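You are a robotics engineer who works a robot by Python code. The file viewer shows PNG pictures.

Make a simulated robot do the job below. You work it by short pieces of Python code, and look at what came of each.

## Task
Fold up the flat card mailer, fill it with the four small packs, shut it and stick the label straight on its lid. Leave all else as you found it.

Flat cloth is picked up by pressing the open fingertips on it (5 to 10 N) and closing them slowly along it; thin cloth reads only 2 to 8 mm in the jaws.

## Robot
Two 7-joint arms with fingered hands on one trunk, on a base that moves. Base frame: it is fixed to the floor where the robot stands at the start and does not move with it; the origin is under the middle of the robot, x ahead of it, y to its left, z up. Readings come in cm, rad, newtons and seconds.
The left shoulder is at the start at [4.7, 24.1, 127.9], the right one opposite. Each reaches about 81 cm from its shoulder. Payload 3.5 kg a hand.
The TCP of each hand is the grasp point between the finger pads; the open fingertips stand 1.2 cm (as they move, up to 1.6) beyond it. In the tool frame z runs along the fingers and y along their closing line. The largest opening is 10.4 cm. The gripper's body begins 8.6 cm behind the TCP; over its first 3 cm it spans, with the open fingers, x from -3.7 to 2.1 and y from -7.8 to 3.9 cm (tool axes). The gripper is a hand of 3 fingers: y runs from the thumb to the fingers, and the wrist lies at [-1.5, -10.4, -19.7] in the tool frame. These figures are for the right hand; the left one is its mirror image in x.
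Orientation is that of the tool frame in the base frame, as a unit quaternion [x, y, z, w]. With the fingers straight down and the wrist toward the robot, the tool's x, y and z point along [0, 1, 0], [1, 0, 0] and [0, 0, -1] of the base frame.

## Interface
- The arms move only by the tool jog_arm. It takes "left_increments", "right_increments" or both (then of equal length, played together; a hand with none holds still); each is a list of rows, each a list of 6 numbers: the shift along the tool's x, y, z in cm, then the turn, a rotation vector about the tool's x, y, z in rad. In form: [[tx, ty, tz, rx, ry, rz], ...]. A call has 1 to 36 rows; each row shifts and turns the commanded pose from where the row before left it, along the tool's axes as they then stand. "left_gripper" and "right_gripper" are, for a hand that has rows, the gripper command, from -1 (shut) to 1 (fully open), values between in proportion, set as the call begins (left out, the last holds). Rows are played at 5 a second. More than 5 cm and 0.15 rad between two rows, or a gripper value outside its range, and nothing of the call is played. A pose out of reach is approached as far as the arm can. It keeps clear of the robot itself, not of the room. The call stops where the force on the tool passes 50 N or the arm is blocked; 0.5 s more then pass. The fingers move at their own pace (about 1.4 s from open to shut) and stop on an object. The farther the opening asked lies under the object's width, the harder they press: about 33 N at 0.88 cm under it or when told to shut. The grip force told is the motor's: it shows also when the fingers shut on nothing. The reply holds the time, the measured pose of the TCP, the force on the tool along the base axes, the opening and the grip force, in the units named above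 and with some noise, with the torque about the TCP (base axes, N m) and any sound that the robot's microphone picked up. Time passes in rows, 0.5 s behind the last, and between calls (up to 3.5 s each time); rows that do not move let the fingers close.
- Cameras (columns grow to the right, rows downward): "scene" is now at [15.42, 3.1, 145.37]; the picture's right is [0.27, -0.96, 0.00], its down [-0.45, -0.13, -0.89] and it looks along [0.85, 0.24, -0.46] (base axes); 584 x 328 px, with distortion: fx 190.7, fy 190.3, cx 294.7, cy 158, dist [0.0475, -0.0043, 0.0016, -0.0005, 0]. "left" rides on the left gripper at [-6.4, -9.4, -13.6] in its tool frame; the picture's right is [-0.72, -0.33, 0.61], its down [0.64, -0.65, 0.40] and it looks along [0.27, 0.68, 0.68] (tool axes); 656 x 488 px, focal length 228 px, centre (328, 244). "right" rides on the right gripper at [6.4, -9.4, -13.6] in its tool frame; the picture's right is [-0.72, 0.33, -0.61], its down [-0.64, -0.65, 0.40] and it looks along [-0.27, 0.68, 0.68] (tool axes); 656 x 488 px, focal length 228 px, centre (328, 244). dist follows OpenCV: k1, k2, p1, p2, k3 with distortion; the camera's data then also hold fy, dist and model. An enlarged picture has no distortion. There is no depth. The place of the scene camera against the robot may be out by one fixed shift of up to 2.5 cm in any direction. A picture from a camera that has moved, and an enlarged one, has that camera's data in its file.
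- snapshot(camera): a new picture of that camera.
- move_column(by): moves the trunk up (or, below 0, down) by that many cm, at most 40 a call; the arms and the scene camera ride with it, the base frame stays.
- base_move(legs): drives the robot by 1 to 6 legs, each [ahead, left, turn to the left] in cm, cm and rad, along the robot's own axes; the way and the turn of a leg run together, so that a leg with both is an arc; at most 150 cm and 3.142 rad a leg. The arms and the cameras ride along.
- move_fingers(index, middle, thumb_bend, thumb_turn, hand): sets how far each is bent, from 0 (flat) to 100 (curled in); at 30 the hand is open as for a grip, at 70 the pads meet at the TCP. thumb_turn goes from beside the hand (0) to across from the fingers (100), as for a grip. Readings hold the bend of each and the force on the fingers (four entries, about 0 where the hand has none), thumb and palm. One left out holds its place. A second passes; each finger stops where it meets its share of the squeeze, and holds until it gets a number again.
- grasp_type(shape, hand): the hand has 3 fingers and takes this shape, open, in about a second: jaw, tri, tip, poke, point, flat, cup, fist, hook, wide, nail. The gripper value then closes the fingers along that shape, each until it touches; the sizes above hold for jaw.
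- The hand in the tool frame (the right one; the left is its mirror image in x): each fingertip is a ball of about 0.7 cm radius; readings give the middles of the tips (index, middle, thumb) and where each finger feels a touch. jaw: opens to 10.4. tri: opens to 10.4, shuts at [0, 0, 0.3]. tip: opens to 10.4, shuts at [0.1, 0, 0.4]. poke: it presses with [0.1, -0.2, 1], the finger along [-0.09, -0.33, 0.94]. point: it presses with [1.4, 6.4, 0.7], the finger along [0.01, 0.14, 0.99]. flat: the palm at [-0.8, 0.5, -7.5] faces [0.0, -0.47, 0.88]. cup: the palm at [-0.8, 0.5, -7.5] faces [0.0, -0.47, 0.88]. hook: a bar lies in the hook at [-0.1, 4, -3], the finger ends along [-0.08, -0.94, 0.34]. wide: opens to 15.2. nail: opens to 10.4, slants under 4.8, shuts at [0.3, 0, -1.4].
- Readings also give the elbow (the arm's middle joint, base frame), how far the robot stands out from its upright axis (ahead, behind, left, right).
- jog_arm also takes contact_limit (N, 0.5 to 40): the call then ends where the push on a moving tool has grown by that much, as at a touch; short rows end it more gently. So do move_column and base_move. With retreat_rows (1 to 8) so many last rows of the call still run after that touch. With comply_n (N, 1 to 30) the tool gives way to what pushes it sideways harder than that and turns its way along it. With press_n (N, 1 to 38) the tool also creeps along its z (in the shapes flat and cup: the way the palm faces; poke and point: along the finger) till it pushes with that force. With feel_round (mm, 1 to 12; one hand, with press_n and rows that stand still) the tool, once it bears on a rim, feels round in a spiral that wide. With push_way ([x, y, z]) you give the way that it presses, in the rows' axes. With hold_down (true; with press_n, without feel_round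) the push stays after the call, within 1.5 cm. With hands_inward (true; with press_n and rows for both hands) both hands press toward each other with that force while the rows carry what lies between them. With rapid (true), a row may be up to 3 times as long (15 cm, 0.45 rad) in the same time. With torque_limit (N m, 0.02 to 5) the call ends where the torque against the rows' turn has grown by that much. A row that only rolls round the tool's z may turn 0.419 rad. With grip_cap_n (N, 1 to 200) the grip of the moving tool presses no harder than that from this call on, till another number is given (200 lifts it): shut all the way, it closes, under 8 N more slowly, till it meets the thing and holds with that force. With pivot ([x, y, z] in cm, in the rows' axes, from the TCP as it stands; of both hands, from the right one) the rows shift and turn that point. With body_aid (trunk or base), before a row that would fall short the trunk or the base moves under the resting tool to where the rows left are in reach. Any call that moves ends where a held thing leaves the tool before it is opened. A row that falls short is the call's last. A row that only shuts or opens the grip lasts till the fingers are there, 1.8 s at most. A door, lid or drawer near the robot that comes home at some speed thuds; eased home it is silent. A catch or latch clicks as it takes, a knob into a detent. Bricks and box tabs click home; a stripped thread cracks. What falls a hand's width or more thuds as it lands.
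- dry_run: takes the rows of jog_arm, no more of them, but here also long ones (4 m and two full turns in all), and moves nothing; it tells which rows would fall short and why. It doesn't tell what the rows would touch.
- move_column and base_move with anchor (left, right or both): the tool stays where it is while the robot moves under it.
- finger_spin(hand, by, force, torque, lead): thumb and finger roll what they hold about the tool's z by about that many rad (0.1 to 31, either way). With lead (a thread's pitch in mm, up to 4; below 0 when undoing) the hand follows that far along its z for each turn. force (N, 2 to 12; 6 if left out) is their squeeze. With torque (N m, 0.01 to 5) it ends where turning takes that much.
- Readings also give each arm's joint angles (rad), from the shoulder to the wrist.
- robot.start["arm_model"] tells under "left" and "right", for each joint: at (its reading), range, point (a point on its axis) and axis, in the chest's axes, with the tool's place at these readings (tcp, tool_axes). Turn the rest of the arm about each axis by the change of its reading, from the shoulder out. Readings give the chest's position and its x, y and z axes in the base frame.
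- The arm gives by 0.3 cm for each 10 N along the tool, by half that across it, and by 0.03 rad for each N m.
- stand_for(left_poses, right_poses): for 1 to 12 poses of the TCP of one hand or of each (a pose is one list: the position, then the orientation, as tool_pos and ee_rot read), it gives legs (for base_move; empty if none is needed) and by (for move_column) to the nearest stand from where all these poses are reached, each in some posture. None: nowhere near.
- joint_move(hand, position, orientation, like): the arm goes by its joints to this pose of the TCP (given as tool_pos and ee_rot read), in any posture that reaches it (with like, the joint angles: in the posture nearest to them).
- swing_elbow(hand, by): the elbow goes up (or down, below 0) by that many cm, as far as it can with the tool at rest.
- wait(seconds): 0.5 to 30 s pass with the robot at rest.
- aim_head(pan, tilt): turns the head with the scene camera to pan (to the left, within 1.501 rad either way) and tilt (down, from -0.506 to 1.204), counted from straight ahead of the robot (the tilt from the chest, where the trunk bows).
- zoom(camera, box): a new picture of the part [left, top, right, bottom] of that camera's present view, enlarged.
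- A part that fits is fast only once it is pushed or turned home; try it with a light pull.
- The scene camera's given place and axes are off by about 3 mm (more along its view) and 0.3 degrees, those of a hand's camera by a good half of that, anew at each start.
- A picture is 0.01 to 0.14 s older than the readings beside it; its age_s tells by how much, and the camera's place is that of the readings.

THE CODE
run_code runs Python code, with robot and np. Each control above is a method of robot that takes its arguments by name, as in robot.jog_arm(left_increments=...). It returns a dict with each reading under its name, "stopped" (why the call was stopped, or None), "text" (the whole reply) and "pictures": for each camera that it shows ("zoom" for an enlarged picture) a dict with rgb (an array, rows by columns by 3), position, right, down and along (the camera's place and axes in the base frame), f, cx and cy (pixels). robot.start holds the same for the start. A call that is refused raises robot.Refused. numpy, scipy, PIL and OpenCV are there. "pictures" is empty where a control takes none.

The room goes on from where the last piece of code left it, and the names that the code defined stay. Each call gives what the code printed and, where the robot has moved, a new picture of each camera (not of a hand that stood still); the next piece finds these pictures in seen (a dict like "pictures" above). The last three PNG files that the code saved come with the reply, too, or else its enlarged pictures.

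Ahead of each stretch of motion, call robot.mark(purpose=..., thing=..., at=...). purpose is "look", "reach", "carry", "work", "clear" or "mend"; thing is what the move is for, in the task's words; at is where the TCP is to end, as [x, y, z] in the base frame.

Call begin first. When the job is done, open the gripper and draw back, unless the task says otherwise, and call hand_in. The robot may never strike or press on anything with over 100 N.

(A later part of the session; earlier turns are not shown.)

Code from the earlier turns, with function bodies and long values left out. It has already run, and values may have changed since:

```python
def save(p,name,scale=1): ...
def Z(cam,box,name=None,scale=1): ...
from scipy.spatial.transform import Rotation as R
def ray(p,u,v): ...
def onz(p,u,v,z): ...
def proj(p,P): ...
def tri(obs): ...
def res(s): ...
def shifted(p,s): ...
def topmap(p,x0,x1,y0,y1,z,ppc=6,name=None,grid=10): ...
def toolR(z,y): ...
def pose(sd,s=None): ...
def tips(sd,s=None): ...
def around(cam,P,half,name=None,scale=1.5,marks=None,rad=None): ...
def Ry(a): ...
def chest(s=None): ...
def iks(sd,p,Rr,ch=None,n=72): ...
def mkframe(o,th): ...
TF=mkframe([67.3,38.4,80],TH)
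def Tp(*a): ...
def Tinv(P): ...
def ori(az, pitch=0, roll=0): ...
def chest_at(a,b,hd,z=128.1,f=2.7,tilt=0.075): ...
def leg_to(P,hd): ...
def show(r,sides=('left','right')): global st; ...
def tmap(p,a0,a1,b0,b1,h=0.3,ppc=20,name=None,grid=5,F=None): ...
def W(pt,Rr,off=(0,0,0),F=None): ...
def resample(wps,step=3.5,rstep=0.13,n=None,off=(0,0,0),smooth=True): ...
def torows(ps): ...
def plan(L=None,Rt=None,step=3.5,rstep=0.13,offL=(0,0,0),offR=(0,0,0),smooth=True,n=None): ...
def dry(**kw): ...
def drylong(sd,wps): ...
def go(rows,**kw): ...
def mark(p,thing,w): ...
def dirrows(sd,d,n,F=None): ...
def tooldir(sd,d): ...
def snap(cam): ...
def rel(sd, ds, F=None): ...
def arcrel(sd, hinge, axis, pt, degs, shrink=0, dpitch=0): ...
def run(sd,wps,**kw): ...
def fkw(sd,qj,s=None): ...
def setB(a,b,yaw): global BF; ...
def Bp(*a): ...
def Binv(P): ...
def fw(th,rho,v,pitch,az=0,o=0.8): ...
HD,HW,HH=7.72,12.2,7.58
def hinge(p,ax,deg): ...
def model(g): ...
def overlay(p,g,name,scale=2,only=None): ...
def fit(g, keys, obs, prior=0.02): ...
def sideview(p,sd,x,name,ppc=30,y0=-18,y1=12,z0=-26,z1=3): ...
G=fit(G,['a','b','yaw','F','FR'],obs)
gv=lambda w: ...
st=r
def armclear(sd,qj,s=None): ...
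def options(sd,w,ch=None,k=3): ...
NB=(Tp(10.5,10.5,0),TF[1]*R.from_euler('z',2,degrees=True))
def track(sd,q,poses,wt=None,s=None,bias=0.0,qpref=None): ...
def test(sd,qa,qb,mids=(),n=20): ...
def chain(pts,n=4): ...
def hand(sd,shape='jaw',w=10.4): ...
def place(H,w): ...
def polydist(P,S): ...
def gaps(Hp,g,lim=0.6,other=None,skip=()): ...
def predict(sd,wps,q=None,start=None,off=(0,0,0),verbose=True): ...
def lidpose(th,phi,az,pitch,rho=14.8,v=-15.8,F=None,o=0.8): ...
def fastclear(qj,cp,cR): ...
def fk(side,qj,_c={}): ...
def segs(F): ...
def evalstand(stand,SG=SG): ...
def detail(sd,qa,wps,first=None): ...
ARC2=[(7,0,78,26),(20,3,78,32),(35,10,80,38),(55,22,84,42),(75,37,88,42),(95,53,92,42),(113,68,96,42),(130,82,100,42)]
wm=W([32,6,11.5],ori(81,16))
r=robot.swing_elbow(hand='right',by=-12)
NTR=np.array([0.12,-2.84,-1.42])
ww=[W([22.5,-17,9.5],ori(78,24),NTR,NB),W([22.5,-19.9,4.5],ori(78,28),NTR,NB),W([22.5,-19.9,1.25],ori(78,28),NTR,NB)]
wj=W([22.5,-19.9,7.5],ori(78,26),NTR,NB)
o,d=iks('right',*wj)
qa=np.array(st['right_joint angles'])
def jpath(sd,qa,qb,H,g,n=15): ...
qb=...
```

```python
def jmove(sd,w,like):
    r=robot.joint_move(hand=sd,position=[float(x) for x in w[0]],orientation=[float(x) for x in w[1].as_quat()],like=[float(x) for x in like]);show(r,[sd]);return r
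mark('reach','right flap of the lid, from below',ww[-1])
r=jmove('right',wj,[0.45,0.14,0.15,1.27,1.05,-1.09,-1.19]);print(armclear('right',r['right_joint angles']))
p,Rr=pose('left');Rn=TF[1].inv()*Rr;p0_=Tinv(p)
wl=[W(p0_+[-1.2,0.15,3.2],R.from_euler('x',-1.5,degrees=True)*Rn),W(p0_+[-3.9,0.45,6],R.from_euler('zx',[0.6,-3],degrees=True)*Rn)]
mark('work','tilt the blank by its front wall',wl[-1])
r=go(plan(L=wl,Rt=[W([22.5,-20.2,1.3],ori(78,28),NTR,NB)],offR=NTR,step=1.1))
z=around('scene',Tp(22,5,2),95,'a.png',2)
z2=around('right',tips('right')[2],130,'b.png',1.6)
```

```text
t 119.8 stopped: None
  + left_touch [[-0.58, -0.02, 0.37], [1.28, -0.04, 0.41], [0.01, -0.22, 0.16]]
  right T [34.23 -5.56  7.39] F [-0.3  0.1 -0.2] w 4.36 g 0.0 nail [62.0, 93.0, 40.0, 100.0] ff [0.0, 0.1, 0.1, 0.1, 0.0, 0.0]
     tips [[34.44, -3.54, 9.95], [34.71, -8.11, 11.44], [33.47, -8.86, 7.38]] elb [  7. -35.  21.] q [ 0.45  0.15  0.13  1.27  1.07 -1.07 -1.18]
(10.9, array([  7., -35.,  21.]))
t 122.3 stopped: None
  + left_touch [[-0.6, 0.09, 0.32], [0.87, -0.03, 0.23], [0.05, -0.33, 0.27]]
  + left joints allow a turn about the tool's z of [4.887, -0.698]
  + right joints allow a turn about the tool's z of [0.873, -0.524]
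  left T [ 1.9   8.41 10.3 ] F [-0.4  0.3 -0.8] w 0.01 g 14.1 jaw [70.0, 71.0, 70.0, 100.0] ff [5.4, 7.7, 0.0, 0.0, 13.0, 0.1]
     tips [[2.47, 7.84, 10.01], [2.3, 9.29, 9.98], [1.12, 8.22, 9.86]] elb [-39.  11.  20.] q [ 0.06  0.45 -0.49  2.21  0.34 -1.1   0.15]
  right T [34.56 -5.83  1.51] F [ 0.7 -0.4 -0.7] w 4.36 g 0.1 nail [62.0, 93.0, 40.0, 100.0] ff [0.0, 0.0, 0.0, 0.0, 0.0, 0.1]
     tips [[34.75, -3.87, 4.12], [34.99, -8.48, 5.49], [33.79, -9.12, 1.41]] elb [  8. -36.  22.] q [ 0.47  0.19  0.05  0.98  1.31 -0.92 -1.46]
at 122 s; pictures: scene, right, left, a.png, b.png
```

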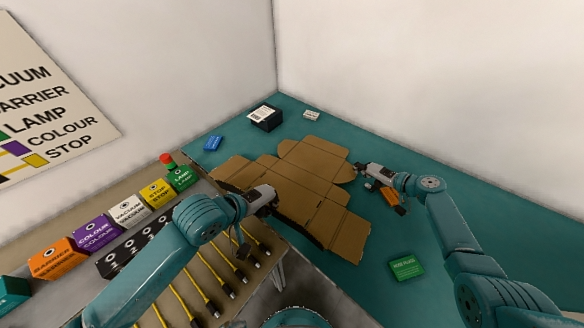

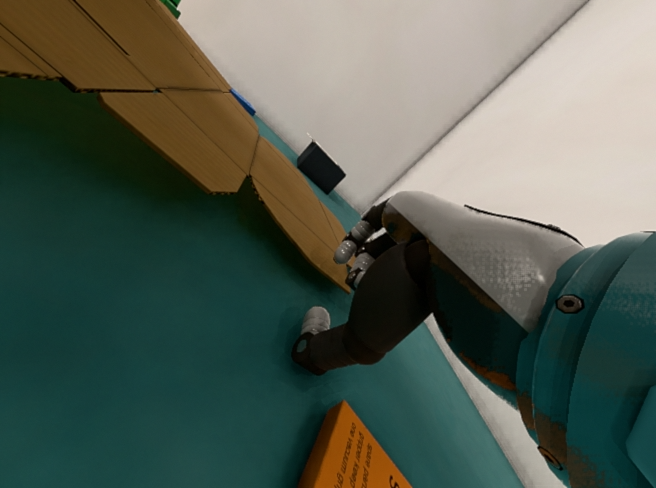

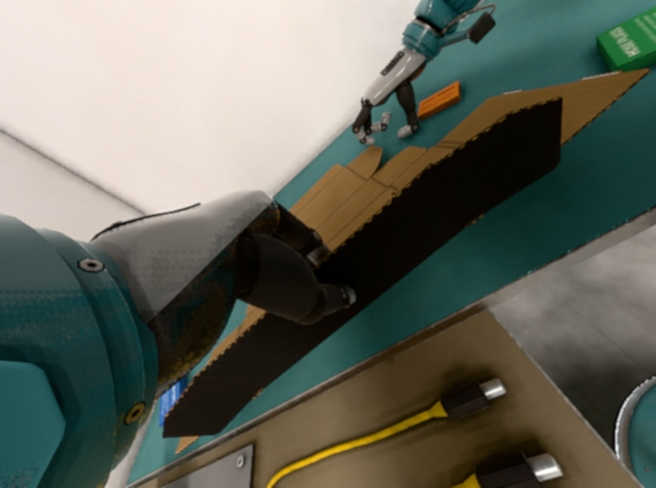

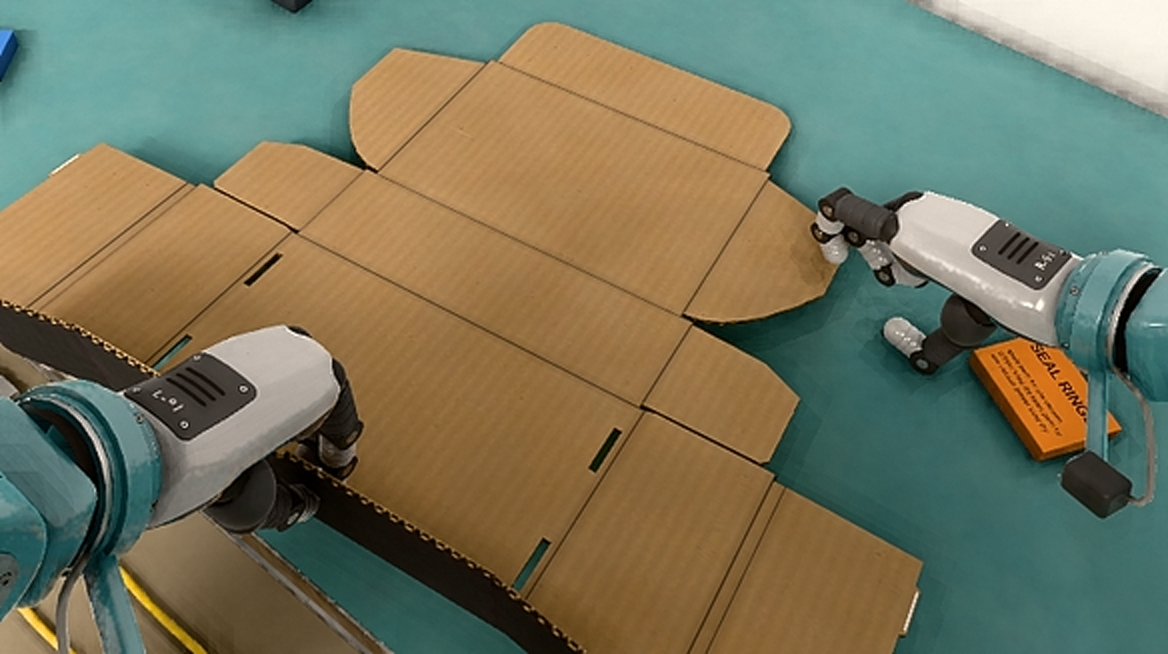

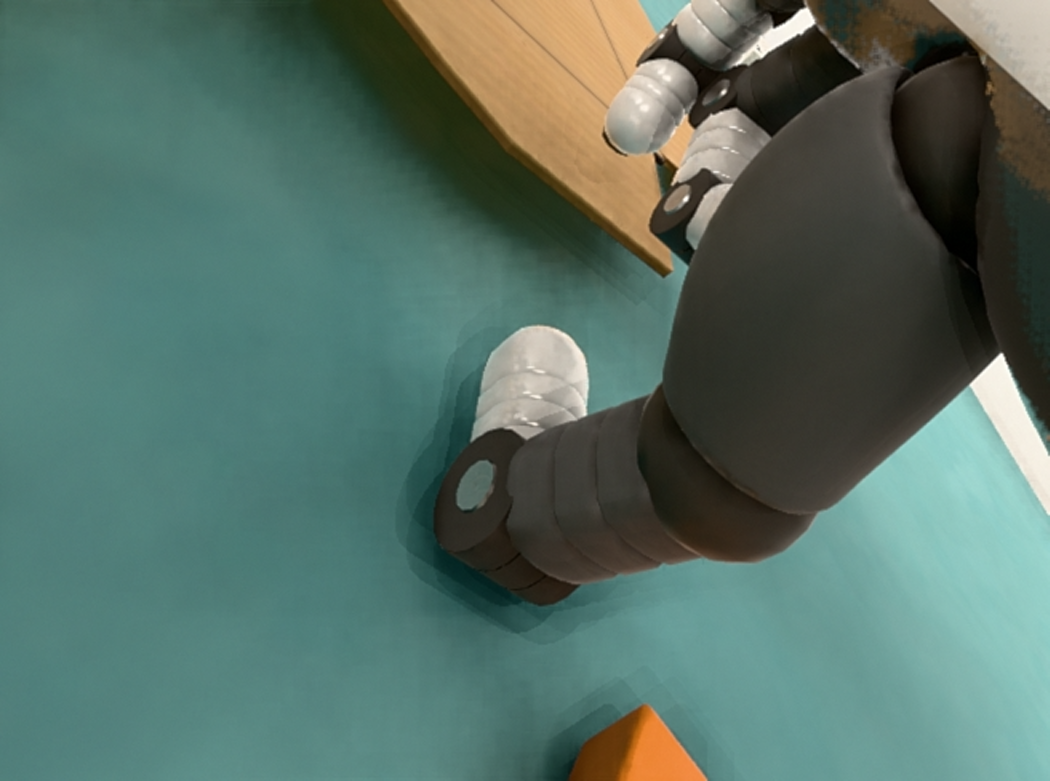

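```python
pr=snap('right')
for nm,a,b in [('flap corner1',(823,295),(507,142)),]:
    print(nm,Tinv(tri([(z,a[0]/2,a[1]/2),(z2,b[0]/1.6,b[1]/1.6)])[0]),tri([(z,a[0]/2,a[1]/2),(z2,b[0]/1.6,b[1]/1.6)])[1])
obs=[(z,2,'base',1,645,408),(z,2,'base',2,295,233),(z,2,'lid',0,686,316),(z,2,'lid',1,767,174),(z,2,'lid',2,492,62),(z,2,'lid',3,376,171),(z,2,'IR',2,922,561),(z,2,'IL',2,103,143),(z,2,'DR',4,823,295),(z2,1.6,'DR',4,507,142),(z2,1.6,'DR',5,671,267)]
G1=fit(dict(G,a=10.5,b=10.5,h=5,tp=7),['a','b','yaw','h','tp','tr','B','lid'],obs);overlay(z,G1,'a.png');print(model(G1)['DR'],model(G1)['tuck'][:,2])
```

```text
flap corner1 [32.56 -4.78  2.59] [0.05, 0.05]
{'a': 9.79, 'b': 11.21, 'yaw': 4.43, 'h': 5.7, 'tp': 17.13, 'tr': -2.59, 'B': 10.1, 'lid': 0.8} err [0.27 0.24 0.08 0.61 0.38 0.32 0.15 0.14 0.27 0.04 0.37]
[[25.78  1.04  3.1 ]
 [26.31 -0.47  3.12]
 [27.55 -2.07  3.08]
 [29.7  -3.69  2.94]
 [32.51 -5.    2.71]
 [37.91 -4.54  2.12]
 [39.79  2.24  1.56]] [ 1.48  0.9   0.75  0.65 -0.14 -0.14 -0.03  0.53]
at 122 s; pictures: a.png
```

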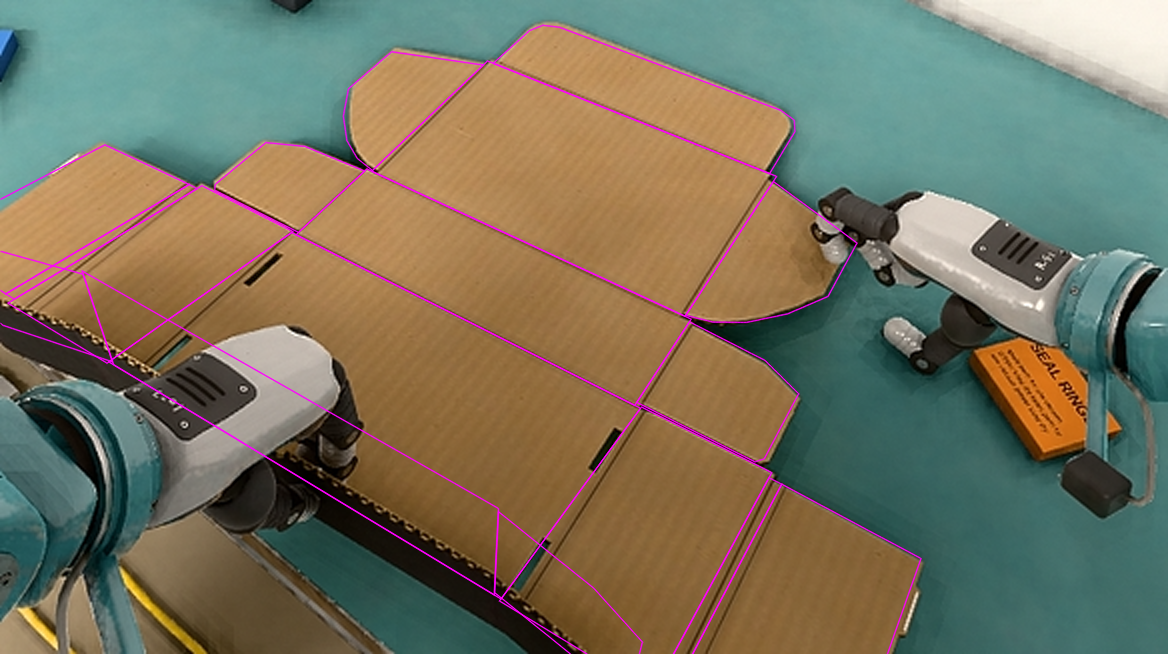

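```python
wr=W([33.6,-3.1,1.15],ori(81,29),NTR)
mark('reach','right flap of the lid, from below',wr)
r=go(plan(Rt=[W([33.7,-7,1.15],ori(80,28),NTR),wr],offR=NTR,step=1.3))
wl=W(p0_+[-3.9,0.45,0.35],R.from_euler('zx',[0.6,-1],degrees=True)*Rn)
mark('carry','set the blank down',wl)
r=go(plan(L=[wl],step=1.3));show(r,['right'])
z=around('scene',Tp(18,8,2),105,'a.png',2)
```

```text
t 123.7 stopped: None
  + left_touch [[-0.64, 0.11, 0.22], [0.93, -0.03, 0.32], [0.03, -0.26, 0.28]]
  + right_touch [None, None, [-0.06, -5.49, -1.48]]
  + right joints allow a turn about the tool's z of [0.873, -0.175]
  right T [34.29  0.21  1.45] F [ 0.9 -3.3  4.6] w 4.41 g 0.0 nail [62.0, 93.0, 40.0, 100.0] ff [0.1, 0.1, 0.0, 0.0, 5.4, 0.0]
     tips [[34.43, 2.13, 4.09], [34.77, -2.49, 5.39], [33.6, -3.1, 1.29]] elb [ 10. -31.  24.] q [ 0.63  0.1   0.02  0.75  1.32 -0.86 -1.56]
t 125.1 stopped: None
  + left_touch [[-0.62, 0.09, 0.46], [0.88, 0.05, 0.41], [-0.04, -0.33, 0.31]]
  + right_touch [None, None, [-0.14, -5.49, -1.4]]
  + left joints allow a turn about the tool's z of [4.712, -0.524]
  left T [1.61 8.58 4.82] F [-0.1 -0.6  0.5] w 0.01 g 14.0 jaw [71.0, 71.0, 70.0, 100.0] ff [5.7, 7.5, 0.0, 0.0, 13.4, 0.0]
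     tips [[2.18, 8.01, 4.52], [2.02, 9.45, 4.52], [0.83, 8.4, 4.37]] elb [-40.  10.  20.] q [ 0.    0.44 -0.52  2.05  0.28 -0.9   0.11]
t 125.1 stopped: None
  + left_touch [[-0.62, 0.09, 0.46], [0.88, 0.05, 0.41], [-0.04, -0.33, 0.31]]
  + right_touch [None, None, [-0.14, -5.49, -1.4]]
  + left joints allow a turn about the tool's z of [4.712, -0.524]
  right T [34.29  0.23  1.44] F [ 0.1 -2.8  5.1] w 4.33 g 0.1 nail [62.0, 93.0, 41.0, 100.0] ff [0.0, 0.0, 0.0, 0.1, 5.9, 0.0]
     tips [[34.43, 2.16, 4.08], [34.79, -2.46, 5.38], [33.61, -3.08, 1.29]] elb [ 10. -31.  24.] q [ 0.63  0.1   0.02  0.75  1.31 -0.86 -1.56]
at 125 s; pictures: scene, right, left, a.png
```

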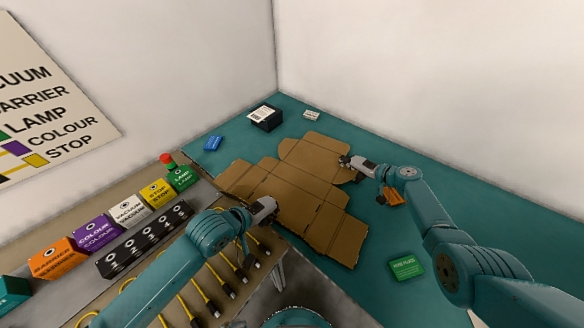

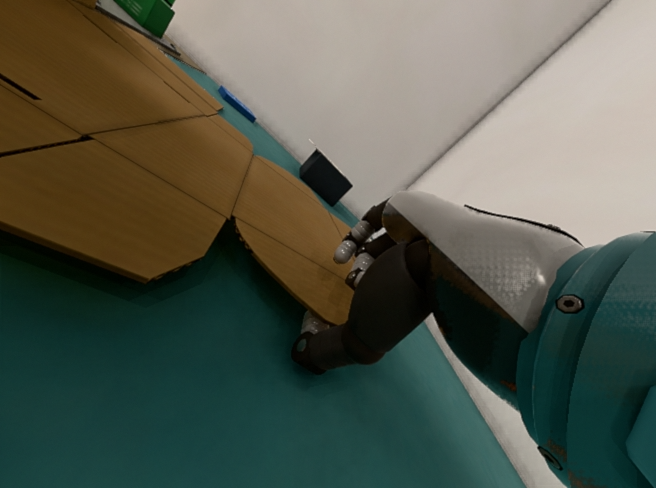

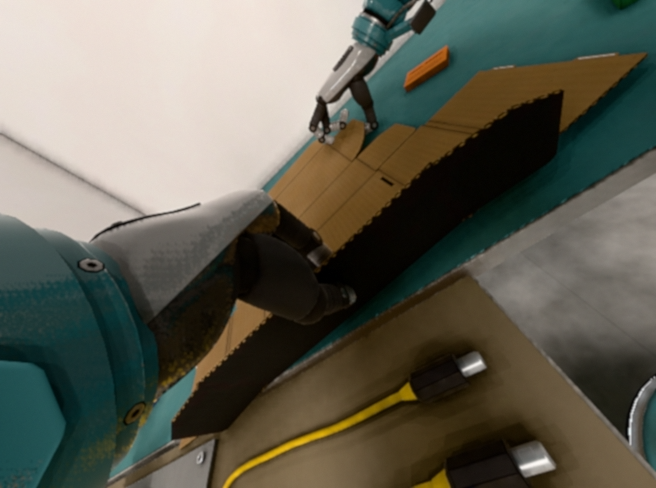

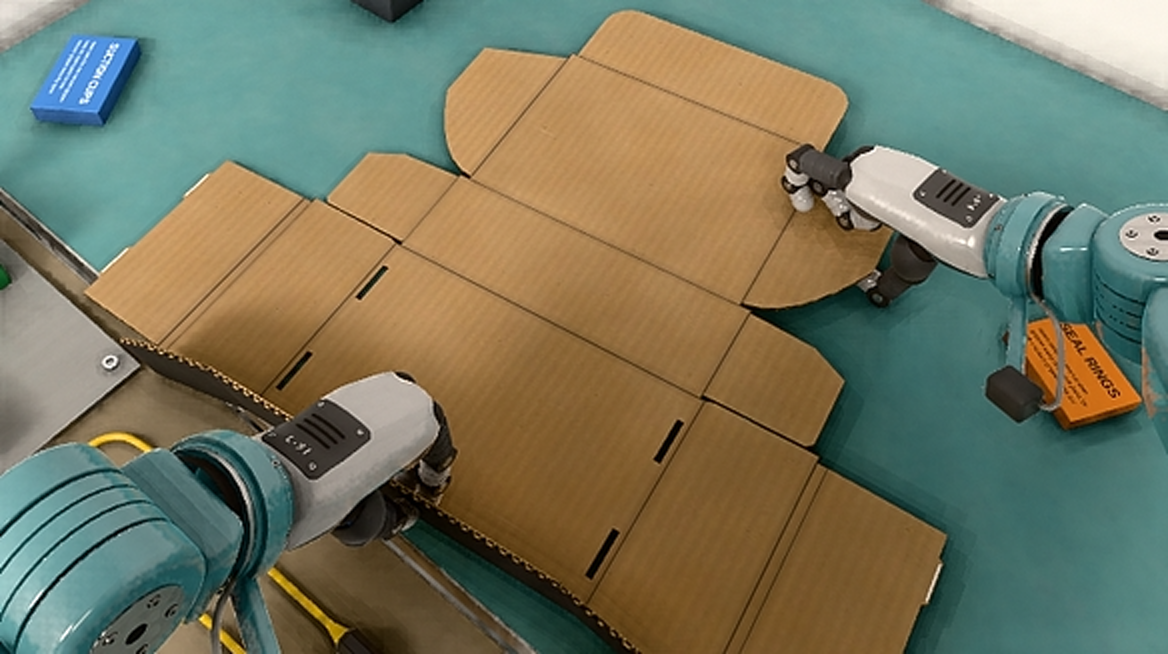

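```python
obs=[(z,2,'base',1,705,399),(z,2,'base',2,401,244),(z,2,'lid',0,744,304),(z,2,'lid',2,573,55),(z,2,'lid',3,472,179),(z,2,'IR',2,947,534),(z,2,'IL',2,228,160),(z,2,'IL',1,85,294),(z,2,'OL',2,316,199)]
G1=fit(dict(G,a=10.5,b=10.5),['a','b','yaw','h','tp','tr'],obs)
setB(G1['a']+0.1,G1['b']+0.1,G1['yaw']);print(Binv(pose('left')[0]))
wl=W([-7.5,-2,1.75],ori(0,-1),(0,0,0),BF)
mark('work','hold the mailer base down',wl)
p,Rr=pose('left')
rows=plan(L=[wl],n=4);rows['left_increments']=[[0]*6]*3+rows['left_increments']
r=go(rows,left_gripper=gv(7.0),grip_cap_n=200)
r=go({'left_increments':[[0]*6]*5},press_n=22,hold_down=True);show(r,['right'])
z=around('scene',Tp(18,8,2),105,'a.png',2)
```

```text
{'a': 9.92, 'b': 10.91, 'yaw': 5.42, 'h': 0.64, 'tp': -1.31, 'tr': -1.52} err [0.09 0.35 0.31 0.31 0.49 0.15 0.24 0.23 0.18]
[-8.61 -1.63  4.82]
t 128.4 stopped: None
  + right_touch [None, None, [-0.1, -5.31, -1.39]]
  + left joints allow a turn about the tool's z of [3.491, -0.698]
  left T [2.98 8.42 1.84] F [ 0.2  0.5 -0.2] w 7.12 g 0.0 jaw [43.0, 43.0, 42.0, 99.0] ff [0.1, 0.1, 0.1, 0.0, 0.0, 0.0]
     tips [[7.24, 8.13, 1.38], [7.09, 9.89, 1.45], [-1.29, 8.05, 1.65]] elb [-35.  10.  19.] q [ 0.13  0.31 -0.58  1.9   0.21 -1.15  0.14]
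t 130.0 stopped: None
  + left_mean force [-2.64, 0.99, 15.22]
  + left_still pressing with 22
  + left_touch [[-1.06, 4.37, 1.24], [0.91, 4.01, 1.13], None]
  + right_mean force [1.39, -0.73, 3.37]
  + right_touch [None, None, [-0.25, -5.54, -1.34]]
  + left joints allow a turn about the tool's z of [3.491, -0.698]
  left T [3.18 8.3  1.38] F [-6.5 -1.4 24.2] w 7.11 g 0.1 jaw [44.0, 45.0, 42.0, 99.0] ff [12.5, 11.5, 0.0, 0.0, 0.1, 0.0]
     tips [[7.33, 8.11, 0.95], [7.09, 9.84, 1.16], [-1.07, 7.93, 1.02]] elb [-36.   9.  19.] q [ 0.11  0.31 -0.58  1.89  0.2  -1.07  0.14]
t 130.0 stopped: None
  + left_mean force [-2.64, 0.99, 15.22]
  + left_still pressing with 22
  + left_touch [[-1.06, 4.37, 1.24], [0.91, 4.01, 1.13], None]
  + right_mean force [1.39, -0.73, 3.37]
  + right_touch [None, None, [-0.25, -5.54, -1.34]]
  + left joints allow a turn about the tool's z of [3.491, -0.698]
  right T [34.08  0.11  1.37] F [2.5 0.1 2.4] w 4.37 g 0.2 nail [62.0, 93.0, 40.0, 100.0] ff [0.0, 0.0, 0.0, 0.0, 4.3, 0.1]
     tips [[34.21, 2.01, 4.02], [34.58, -2.62, 5.3], [33.49, -3.19, 1.26]] elb [ 10. -31.  24.] q [ 0.63  0.1   0.02  0.74  1.32 -0.86 -1.58]
at 130 s; pictures: scene, left, a.png
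```

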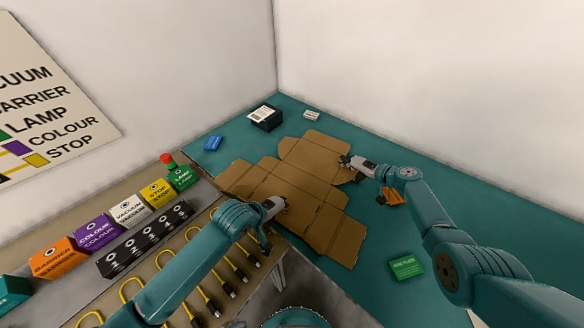

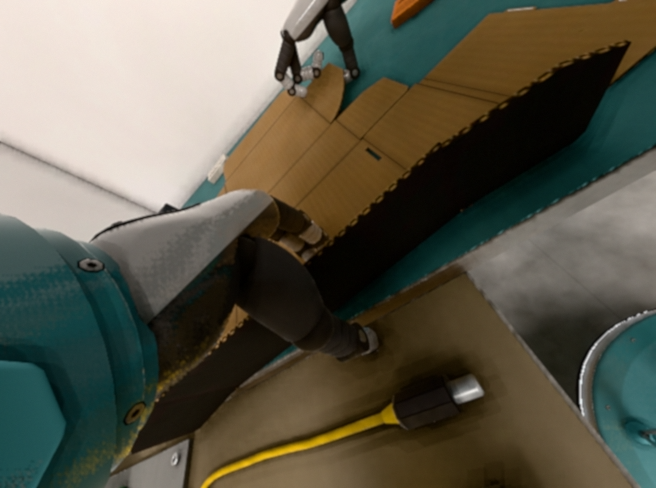

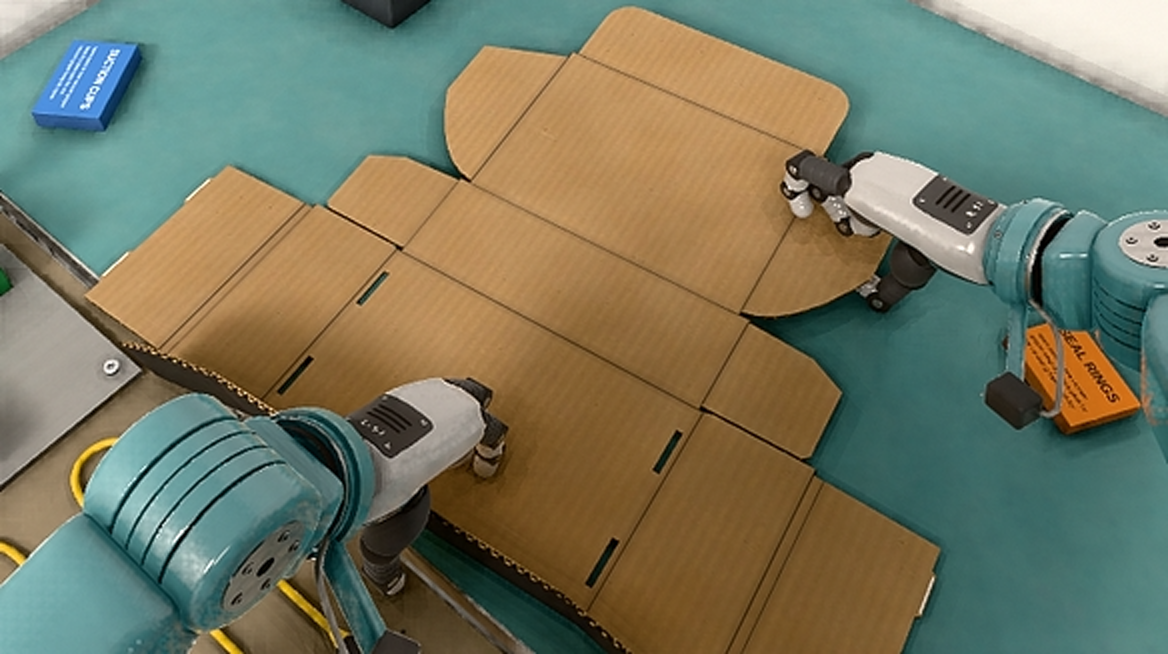

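```python
obs=[(z,2,'base',1,702,409),(z,2,'base',2,403,249),(z,2,'IR',2,941,550),(z,2,'IL',2,229,165),(z,2,'IL',1,85,298),(z,2,'OL',2,319,204),(z,2,'OR',2,813,466)]
G=fit(dict(G,a=10.0,b=10.9,yaw=5),['a','b','yaw'],obs)
setB(G['a']+0.1,G['b']+0.1,G['yaw']);print(Binv(tips('right')),Binv(tips('left')))
HL=place(hand('left','jaw',7.1),pose('left'))
rho=Binv(tips('right')[2])[0]-HD;v0=Binv(tips('right')[2])[1];print(rho,v0)
ARC3=[(10,1,77,31),(15,2,77,33),(22,5,78,36),(30,9,79,40),(40,15,80,43),(52,23,82,45),(65,32,85,45),(78,42,88,45),(91,52,91,45),(104,63,94,45),(117,74,97,45),(130,85,100,45)]
arc=[lidpose(*a,rho=rho,v=v0+0.25*min(1,i/4)) for i,a in enumerate(ARC3)]
for a,w in zip(ARC3,arc): print(a,gaps(place(hand('right','nail'),w),{**G,'B':a[0]},0.8,HL))
print(gaps(HL,{**G,'B':130},2.0));predict('right',arc)
rows=plan(Rt=arc,offR=NTR,step=2.2);print(len(rows['right_increments']));dry(**rows)
```

```text
{'a': 9.99, 'b': 11.03, 'yaw': 5.54} err [0.14 0.36 0.17 0.16 0.16 0.11 0.22]
[[ 23.13 -11.4    4.02]
 [ 23.04 -16.05   5.3 ]
 [ 21.91 -16.51   1.26]] [[ -3.04  -2.74   0.95]
 [ -3.11  -1.     1.16]
 [-11.42  -2.11   1.02]]
14.185183621666255 -16.5086700289905
(10, 1, 77, 31) [('thumb', 'table', 0.8), ('thumb', 'DR', -0.0)]
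(15, 2, 77, 33) [('thumb', 'DR', 0.0)]
(22, 5, 78, 36) [('thumb', 'DR', 0.1)]
(30, 9, 79, 40) [('thumb', 'DR', 0.1)]
(40, 15, 80, 43) [('thumb', 'DR', 0.1), ('middle', 'DR', 0.8)]
(52, 23, 82, 45) [('thumb', 'DR', 0.2), ('middle', 'DR', 0.6)]
(65, 32, 85, 45) [('thumb', 'DR', 0.2), ('middle', 'DR', 0.4)]
(78, 42, 88, 45) [('thumb', 'DR', 0.2), ('middle', 'DR', 0.3)]
(91, 52, 91, 45) [('thumb', 'DR', 0.2), ('middle', 'DR', 0.2)]
(104, 63, 94, 45) [('thumb', 'DR', 0.2), ('middle', 'DR', 0.1)]
(117, 74, 97, 45) [('thumb', 'DR', 0.2), ('middle', 'DR', 0.1)]
(130, 85, 100, 45) [('thumb', 'DR', 0.2), ('middle', 'DR', -0.0)]
[('palm', 'lid', 1.9), ('thumb', 'table', 0.3), ('thumb', 'F', 0.0), ('index', 'table', 0.5), ('index', 'base', 0.3), ('middle', 'table', 0.4), ('middle', 'base', 0.2), ('middle', 'lid', 1.8)]
right n 18 card (12.7, array([  8., -33.,  22.])) @ 1 margin 0.2 j 7 @ 17 maxstep 0.13 elbow zmin 18 end [-0.29  0.06 -0.24  1.98  1.21 -0.73 -2.81] [-13. -44.  19.]
15
DRY: every row is in reach
right fingertips at the last pose, as now bent (base frame): [[72.9, 34.7, 91.1], [72.0, 30.4, 92.9], [75.9, 29.7, 91.5]]
at 130 s; pictures: scene
```

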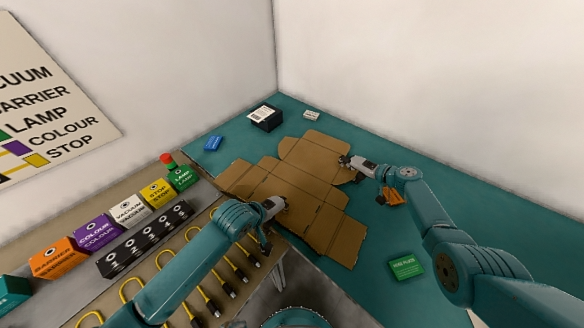

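```python
mark('work','fold up the back wall',arc[-1])
rows=plan(Rt=arc[:6],offR=NTR,step=1.6);rows['right_increments']+=[[0]*6]*2
r=go(rows);show(r,['left'])
z=around('scene',Bp(8,0,6),115);overlay(z,dict(G,B=52),'a.png')
```

```text
t 133.0 stopped: None
  + left_mean force [-7.11, 2.1, 22.53]
  + left_still pressing with 22
  + left_touch [None, [0.81, 4.06, 1.15], None]
  + right_mean force [-0.31, -0.2, 0.08]
  + right joints allow a turn about the tool's z of [1.047, -4.712]
  right T [28.48 -0.5  11.77] F [-0.6  0.5 -0.2] w 4.37 g 0.1 nail [62.0, 93.0, 40.0, 100.0] ff [0.0, 0.0, 0.1, 0.0, 0.0, 0.0]
     tips [[27.18, 0.48, 14.61], [28.0, -4.27, 14.71], [28.68, -3.63, 10.6]] elb [  4. -39.  20.] q [ 0.29  0.23 -0.12  1.38  1.72 -0.81 -1.89]
t 133.0 stopped: None
  + left_mean force [-7.11, 2.1, 22.53]
  + left_still pressing with 22
  + left_touch [None, [0.81, 4.06, 1.15], None]
  + right_mean force [-0.31, -0.2, 0.08]
  + right joints allow a turn about the tool's z of [1.047, -4.712]
  left T [3.   8.31 1.32] F [-8.5 -0.6 23.2] w 7.03 g 0.0 jaw [43.0, 44.0, 42.0, 99.0] ff [0.0, 22.6, 0.0, 0.0, 0.0, 0.2]
     tips [[7.25, 8.13, 1.02], [6.93, 9.71, 1.03], [-1.26, 7.93, 0.97]] elb [-36.   9.  19.] q [ 0.11  0.31 -0.58  1.89  0.18 -1.09  0.14]
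at 133 s; pictures: scene, right, a.png
```

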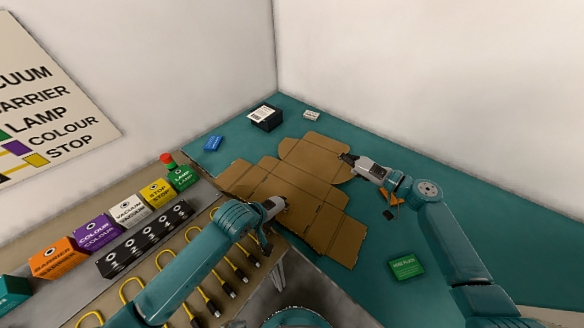

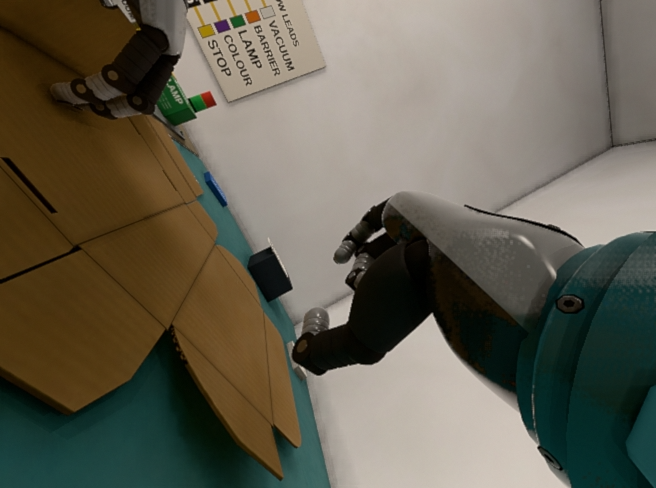

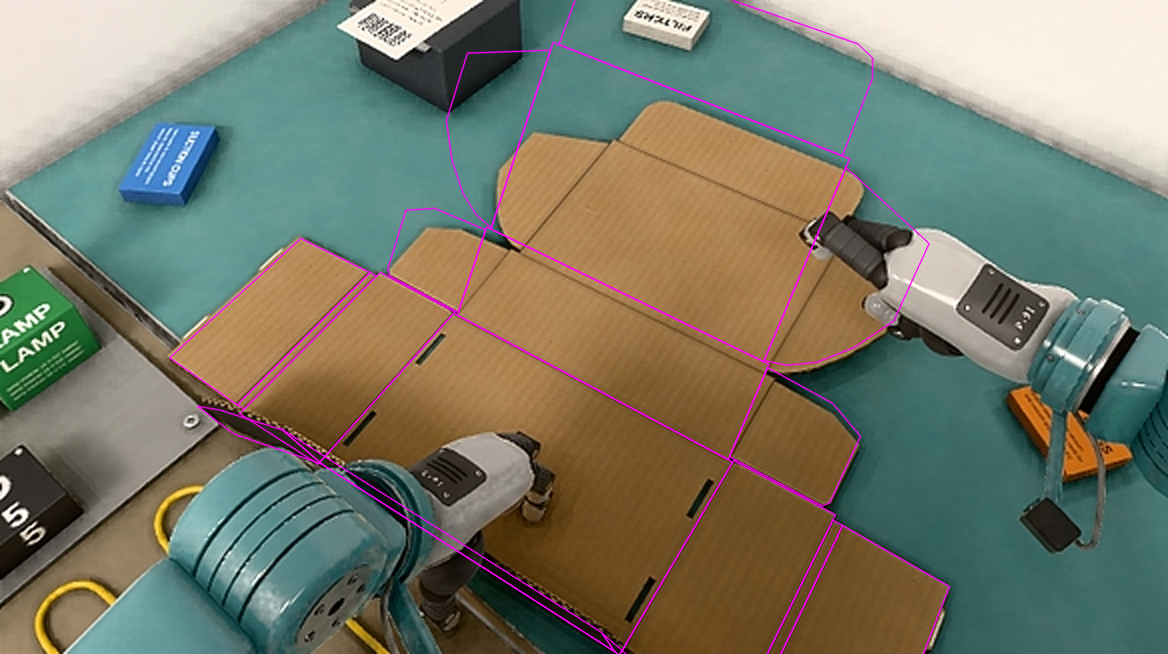

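```python
z=around('scene',Bp(20,-2,2),75,'a.png',2);pr=snap('right');save(pr,'b.png',1.6);z3=around('left',Bp(18,-12,2),80,'c.png',1.5)
```

```text
at 133 s; pictures: a.png, b.png, c.png
```

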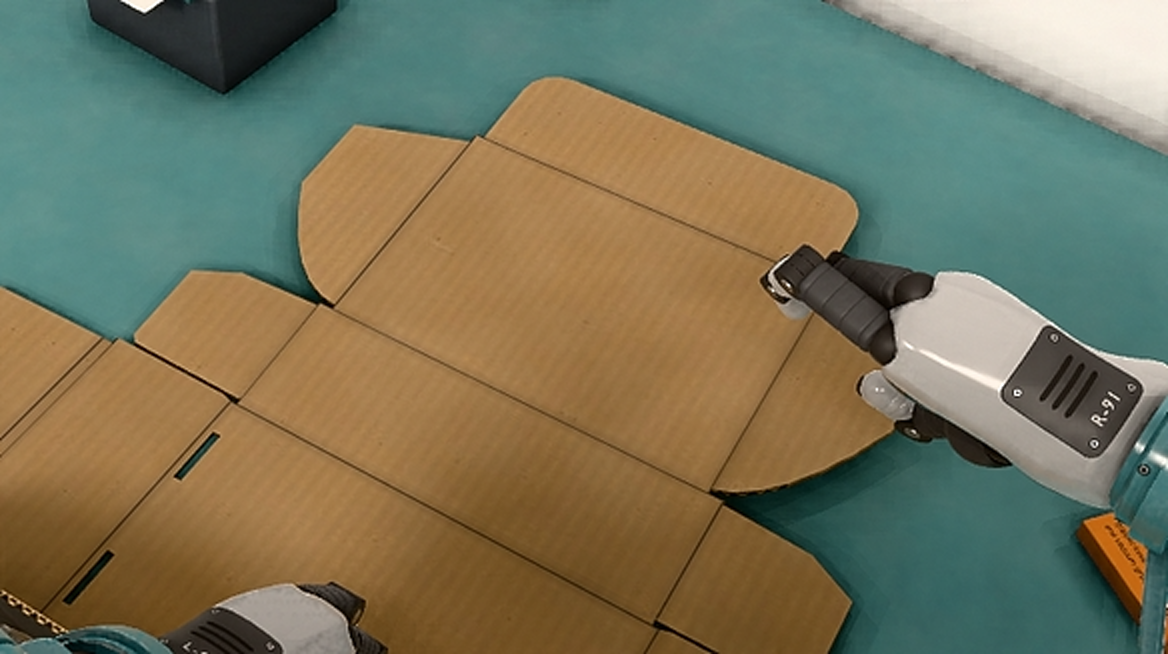

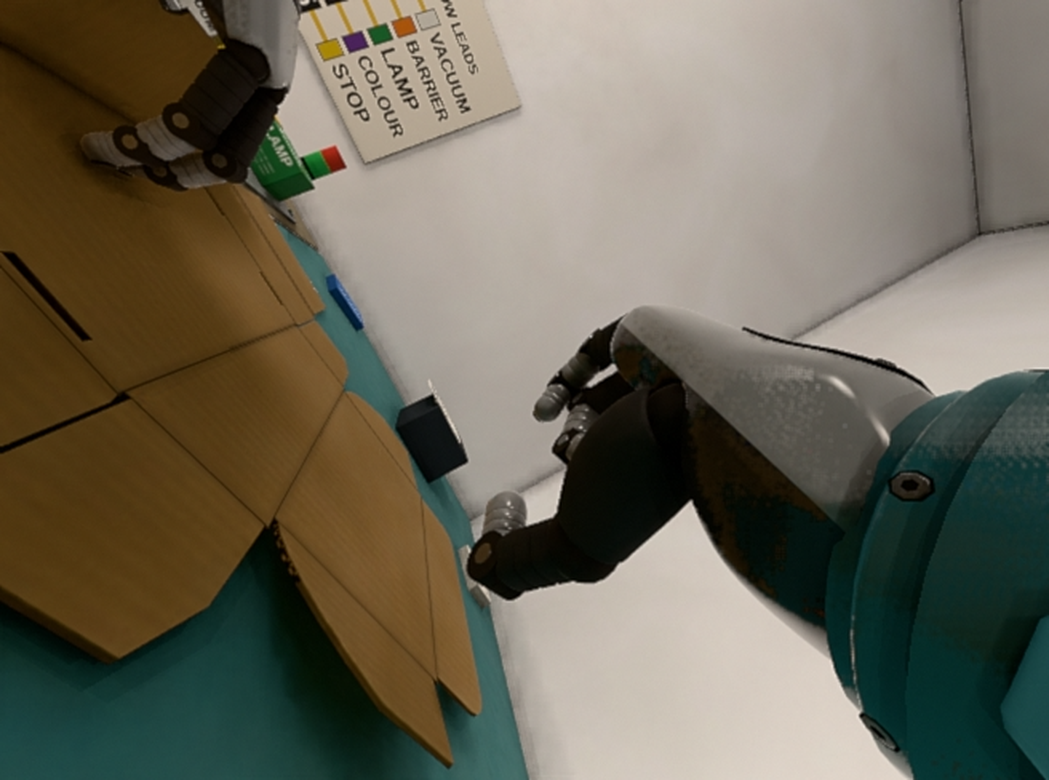

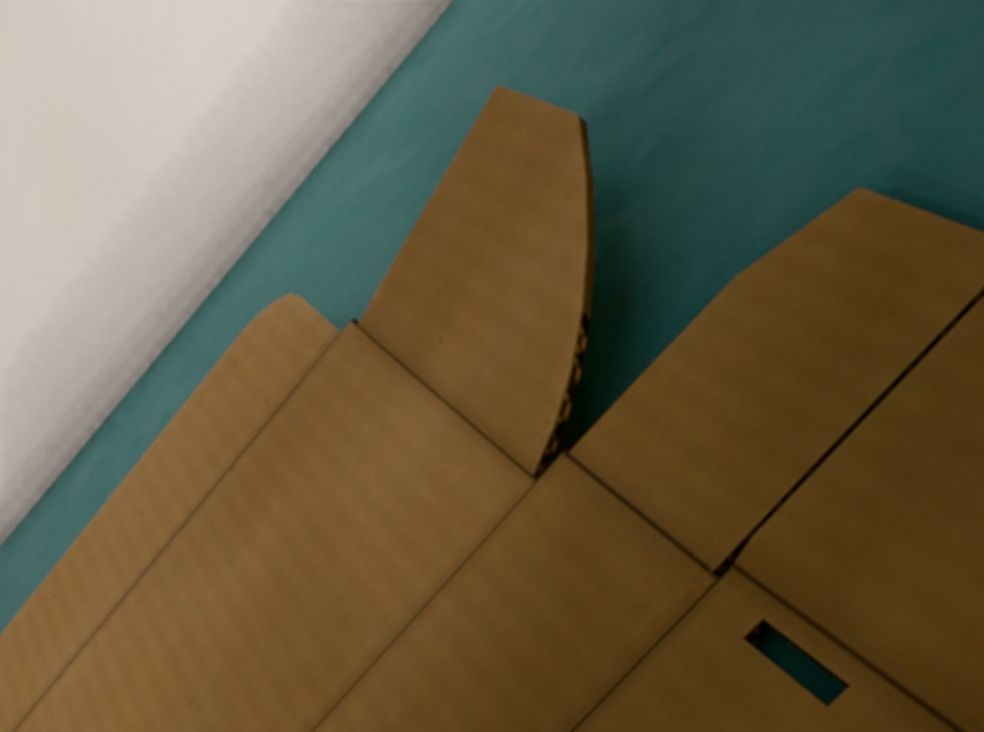

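```python
obs=[(z,2,'lid',0,711,491),(z,2,'lid',2,478,136),(z,2,'lid',3,334,305),(z,2,'base',2,236,402),(z,2,'base',1,657,626),
(z3,1.5,'lid',0,537,477),(z3,1.5,'lid',1,355,320),(z3,1.5,'DR',4,581,113),(z3,1.5,'DR',5,499,86),(z3,1.5,'B',0,719,575),
(pr,1.6,'lid',0,274,519),(pr,1.6,'lid',1,437,680),(pr,1.6,'DR',5,451,764),(pr,1.6,'DR',4,376,705),(pr,1.6,'B',0,126,393)]
G1=fit(dict(G,B=10,DR=20),['a','b','B','lid','DR'],obs);print(model(G1)['DR'],model(G1)['lid'])
overlay(pr,G1,'a.png',1.6)
```

```text
{'a': 10.0, 'b': 11.37, 'B': 4.77, 'lid': -1.4, 'DR': 18.83} err [0.08 0.8  0.67 0.54 0.25 0.2  0.23 0.29 0.36 0.22 0.45 0.68 0.35 0.29 0.31]
[[26.41  1.46  0.76]
 [26.92  0.03  1.28]
 [28.13 -1.47  1.89]
 [30.25 -2.97  2.59]
 [33.05 -4.17  3.25]
 [38.46 -3.65  3.57]
 [40.47  2.82  1.59]] [[26.31  1.45  0.75]
 [41.06  2.88  1.62]
 [38.85 25.67  1.62]
 [24.1  24.24  0.75]]
at 133 s; pictures: a.png
```

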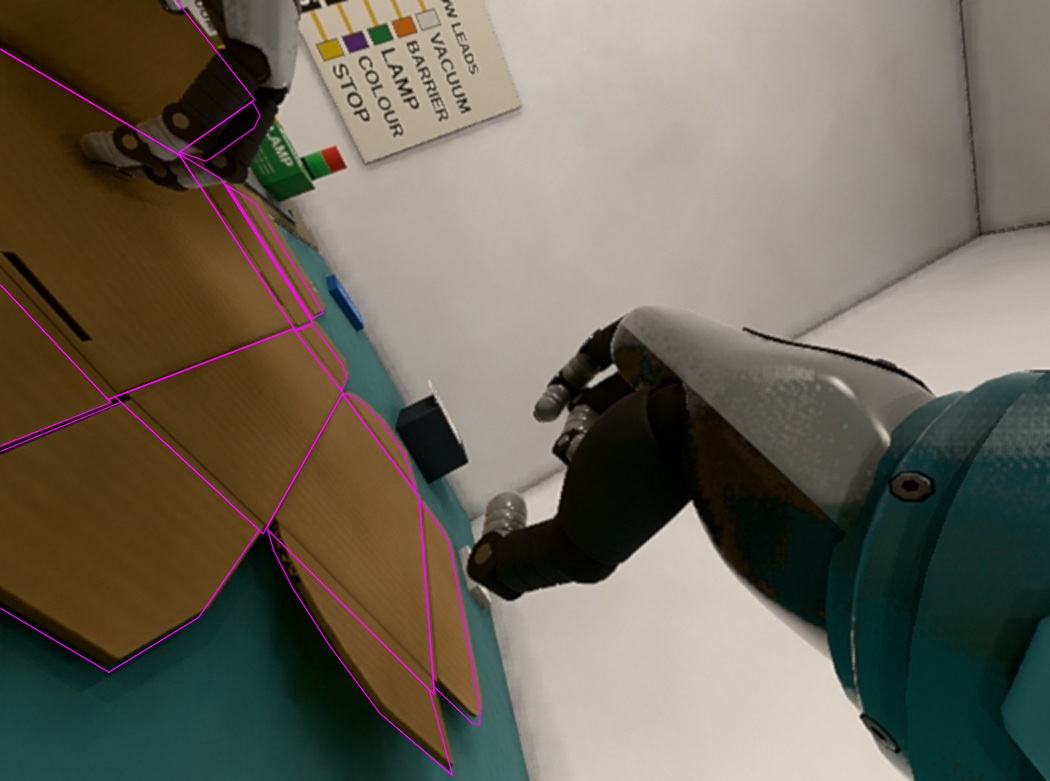

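```python
G=dict(G,B=5,DR=19)
mark('mend','lid of the mailer, from below',Bp(20,-22,4))
r=robot.grasp_type(shape='flat',hand='right');show(r,['right']);print(r['right_fingertips'])
p,Rr=pose('right');zl=around('scene',p+Rr.apply([0,3,-7]),70,'a.png',2);zl2=around('left',p+Rr.apply([0,3,-7]),130);sideview(zl2,'right',1.5,'b.png',y0=-16,y1=14)
```

```text
t 133.9 stopped: None
  + left_still pressing with 22
  + left_touch [None, [0.79, 4.16, 1.16], None]
  right T [28.54 -0.53 11.78] F [-1.1 -0.5  0.9] w 9.58 g 0.0 flat [2.0, 5.0, 33.0, 10.0] ff [0.1, 0.0, 0.0, 0.0, 0.1, 0.1]
     tips [[24.52, 4.24, 19.15], [26.71, 5.28, 19.7], [21.32, -0.18, 16.33]] elb [  4. -39.  20.] q [ 0.29  0.23 -0.12  1.38  1.72 -0.81 -1.89]
[[1.11, 9.34, -2.19], [-1.06, 9.87, -1.11], [4.91, 5.2, -4.67]]
at 134 s; pictures: scene, right, a.png, b.png
```

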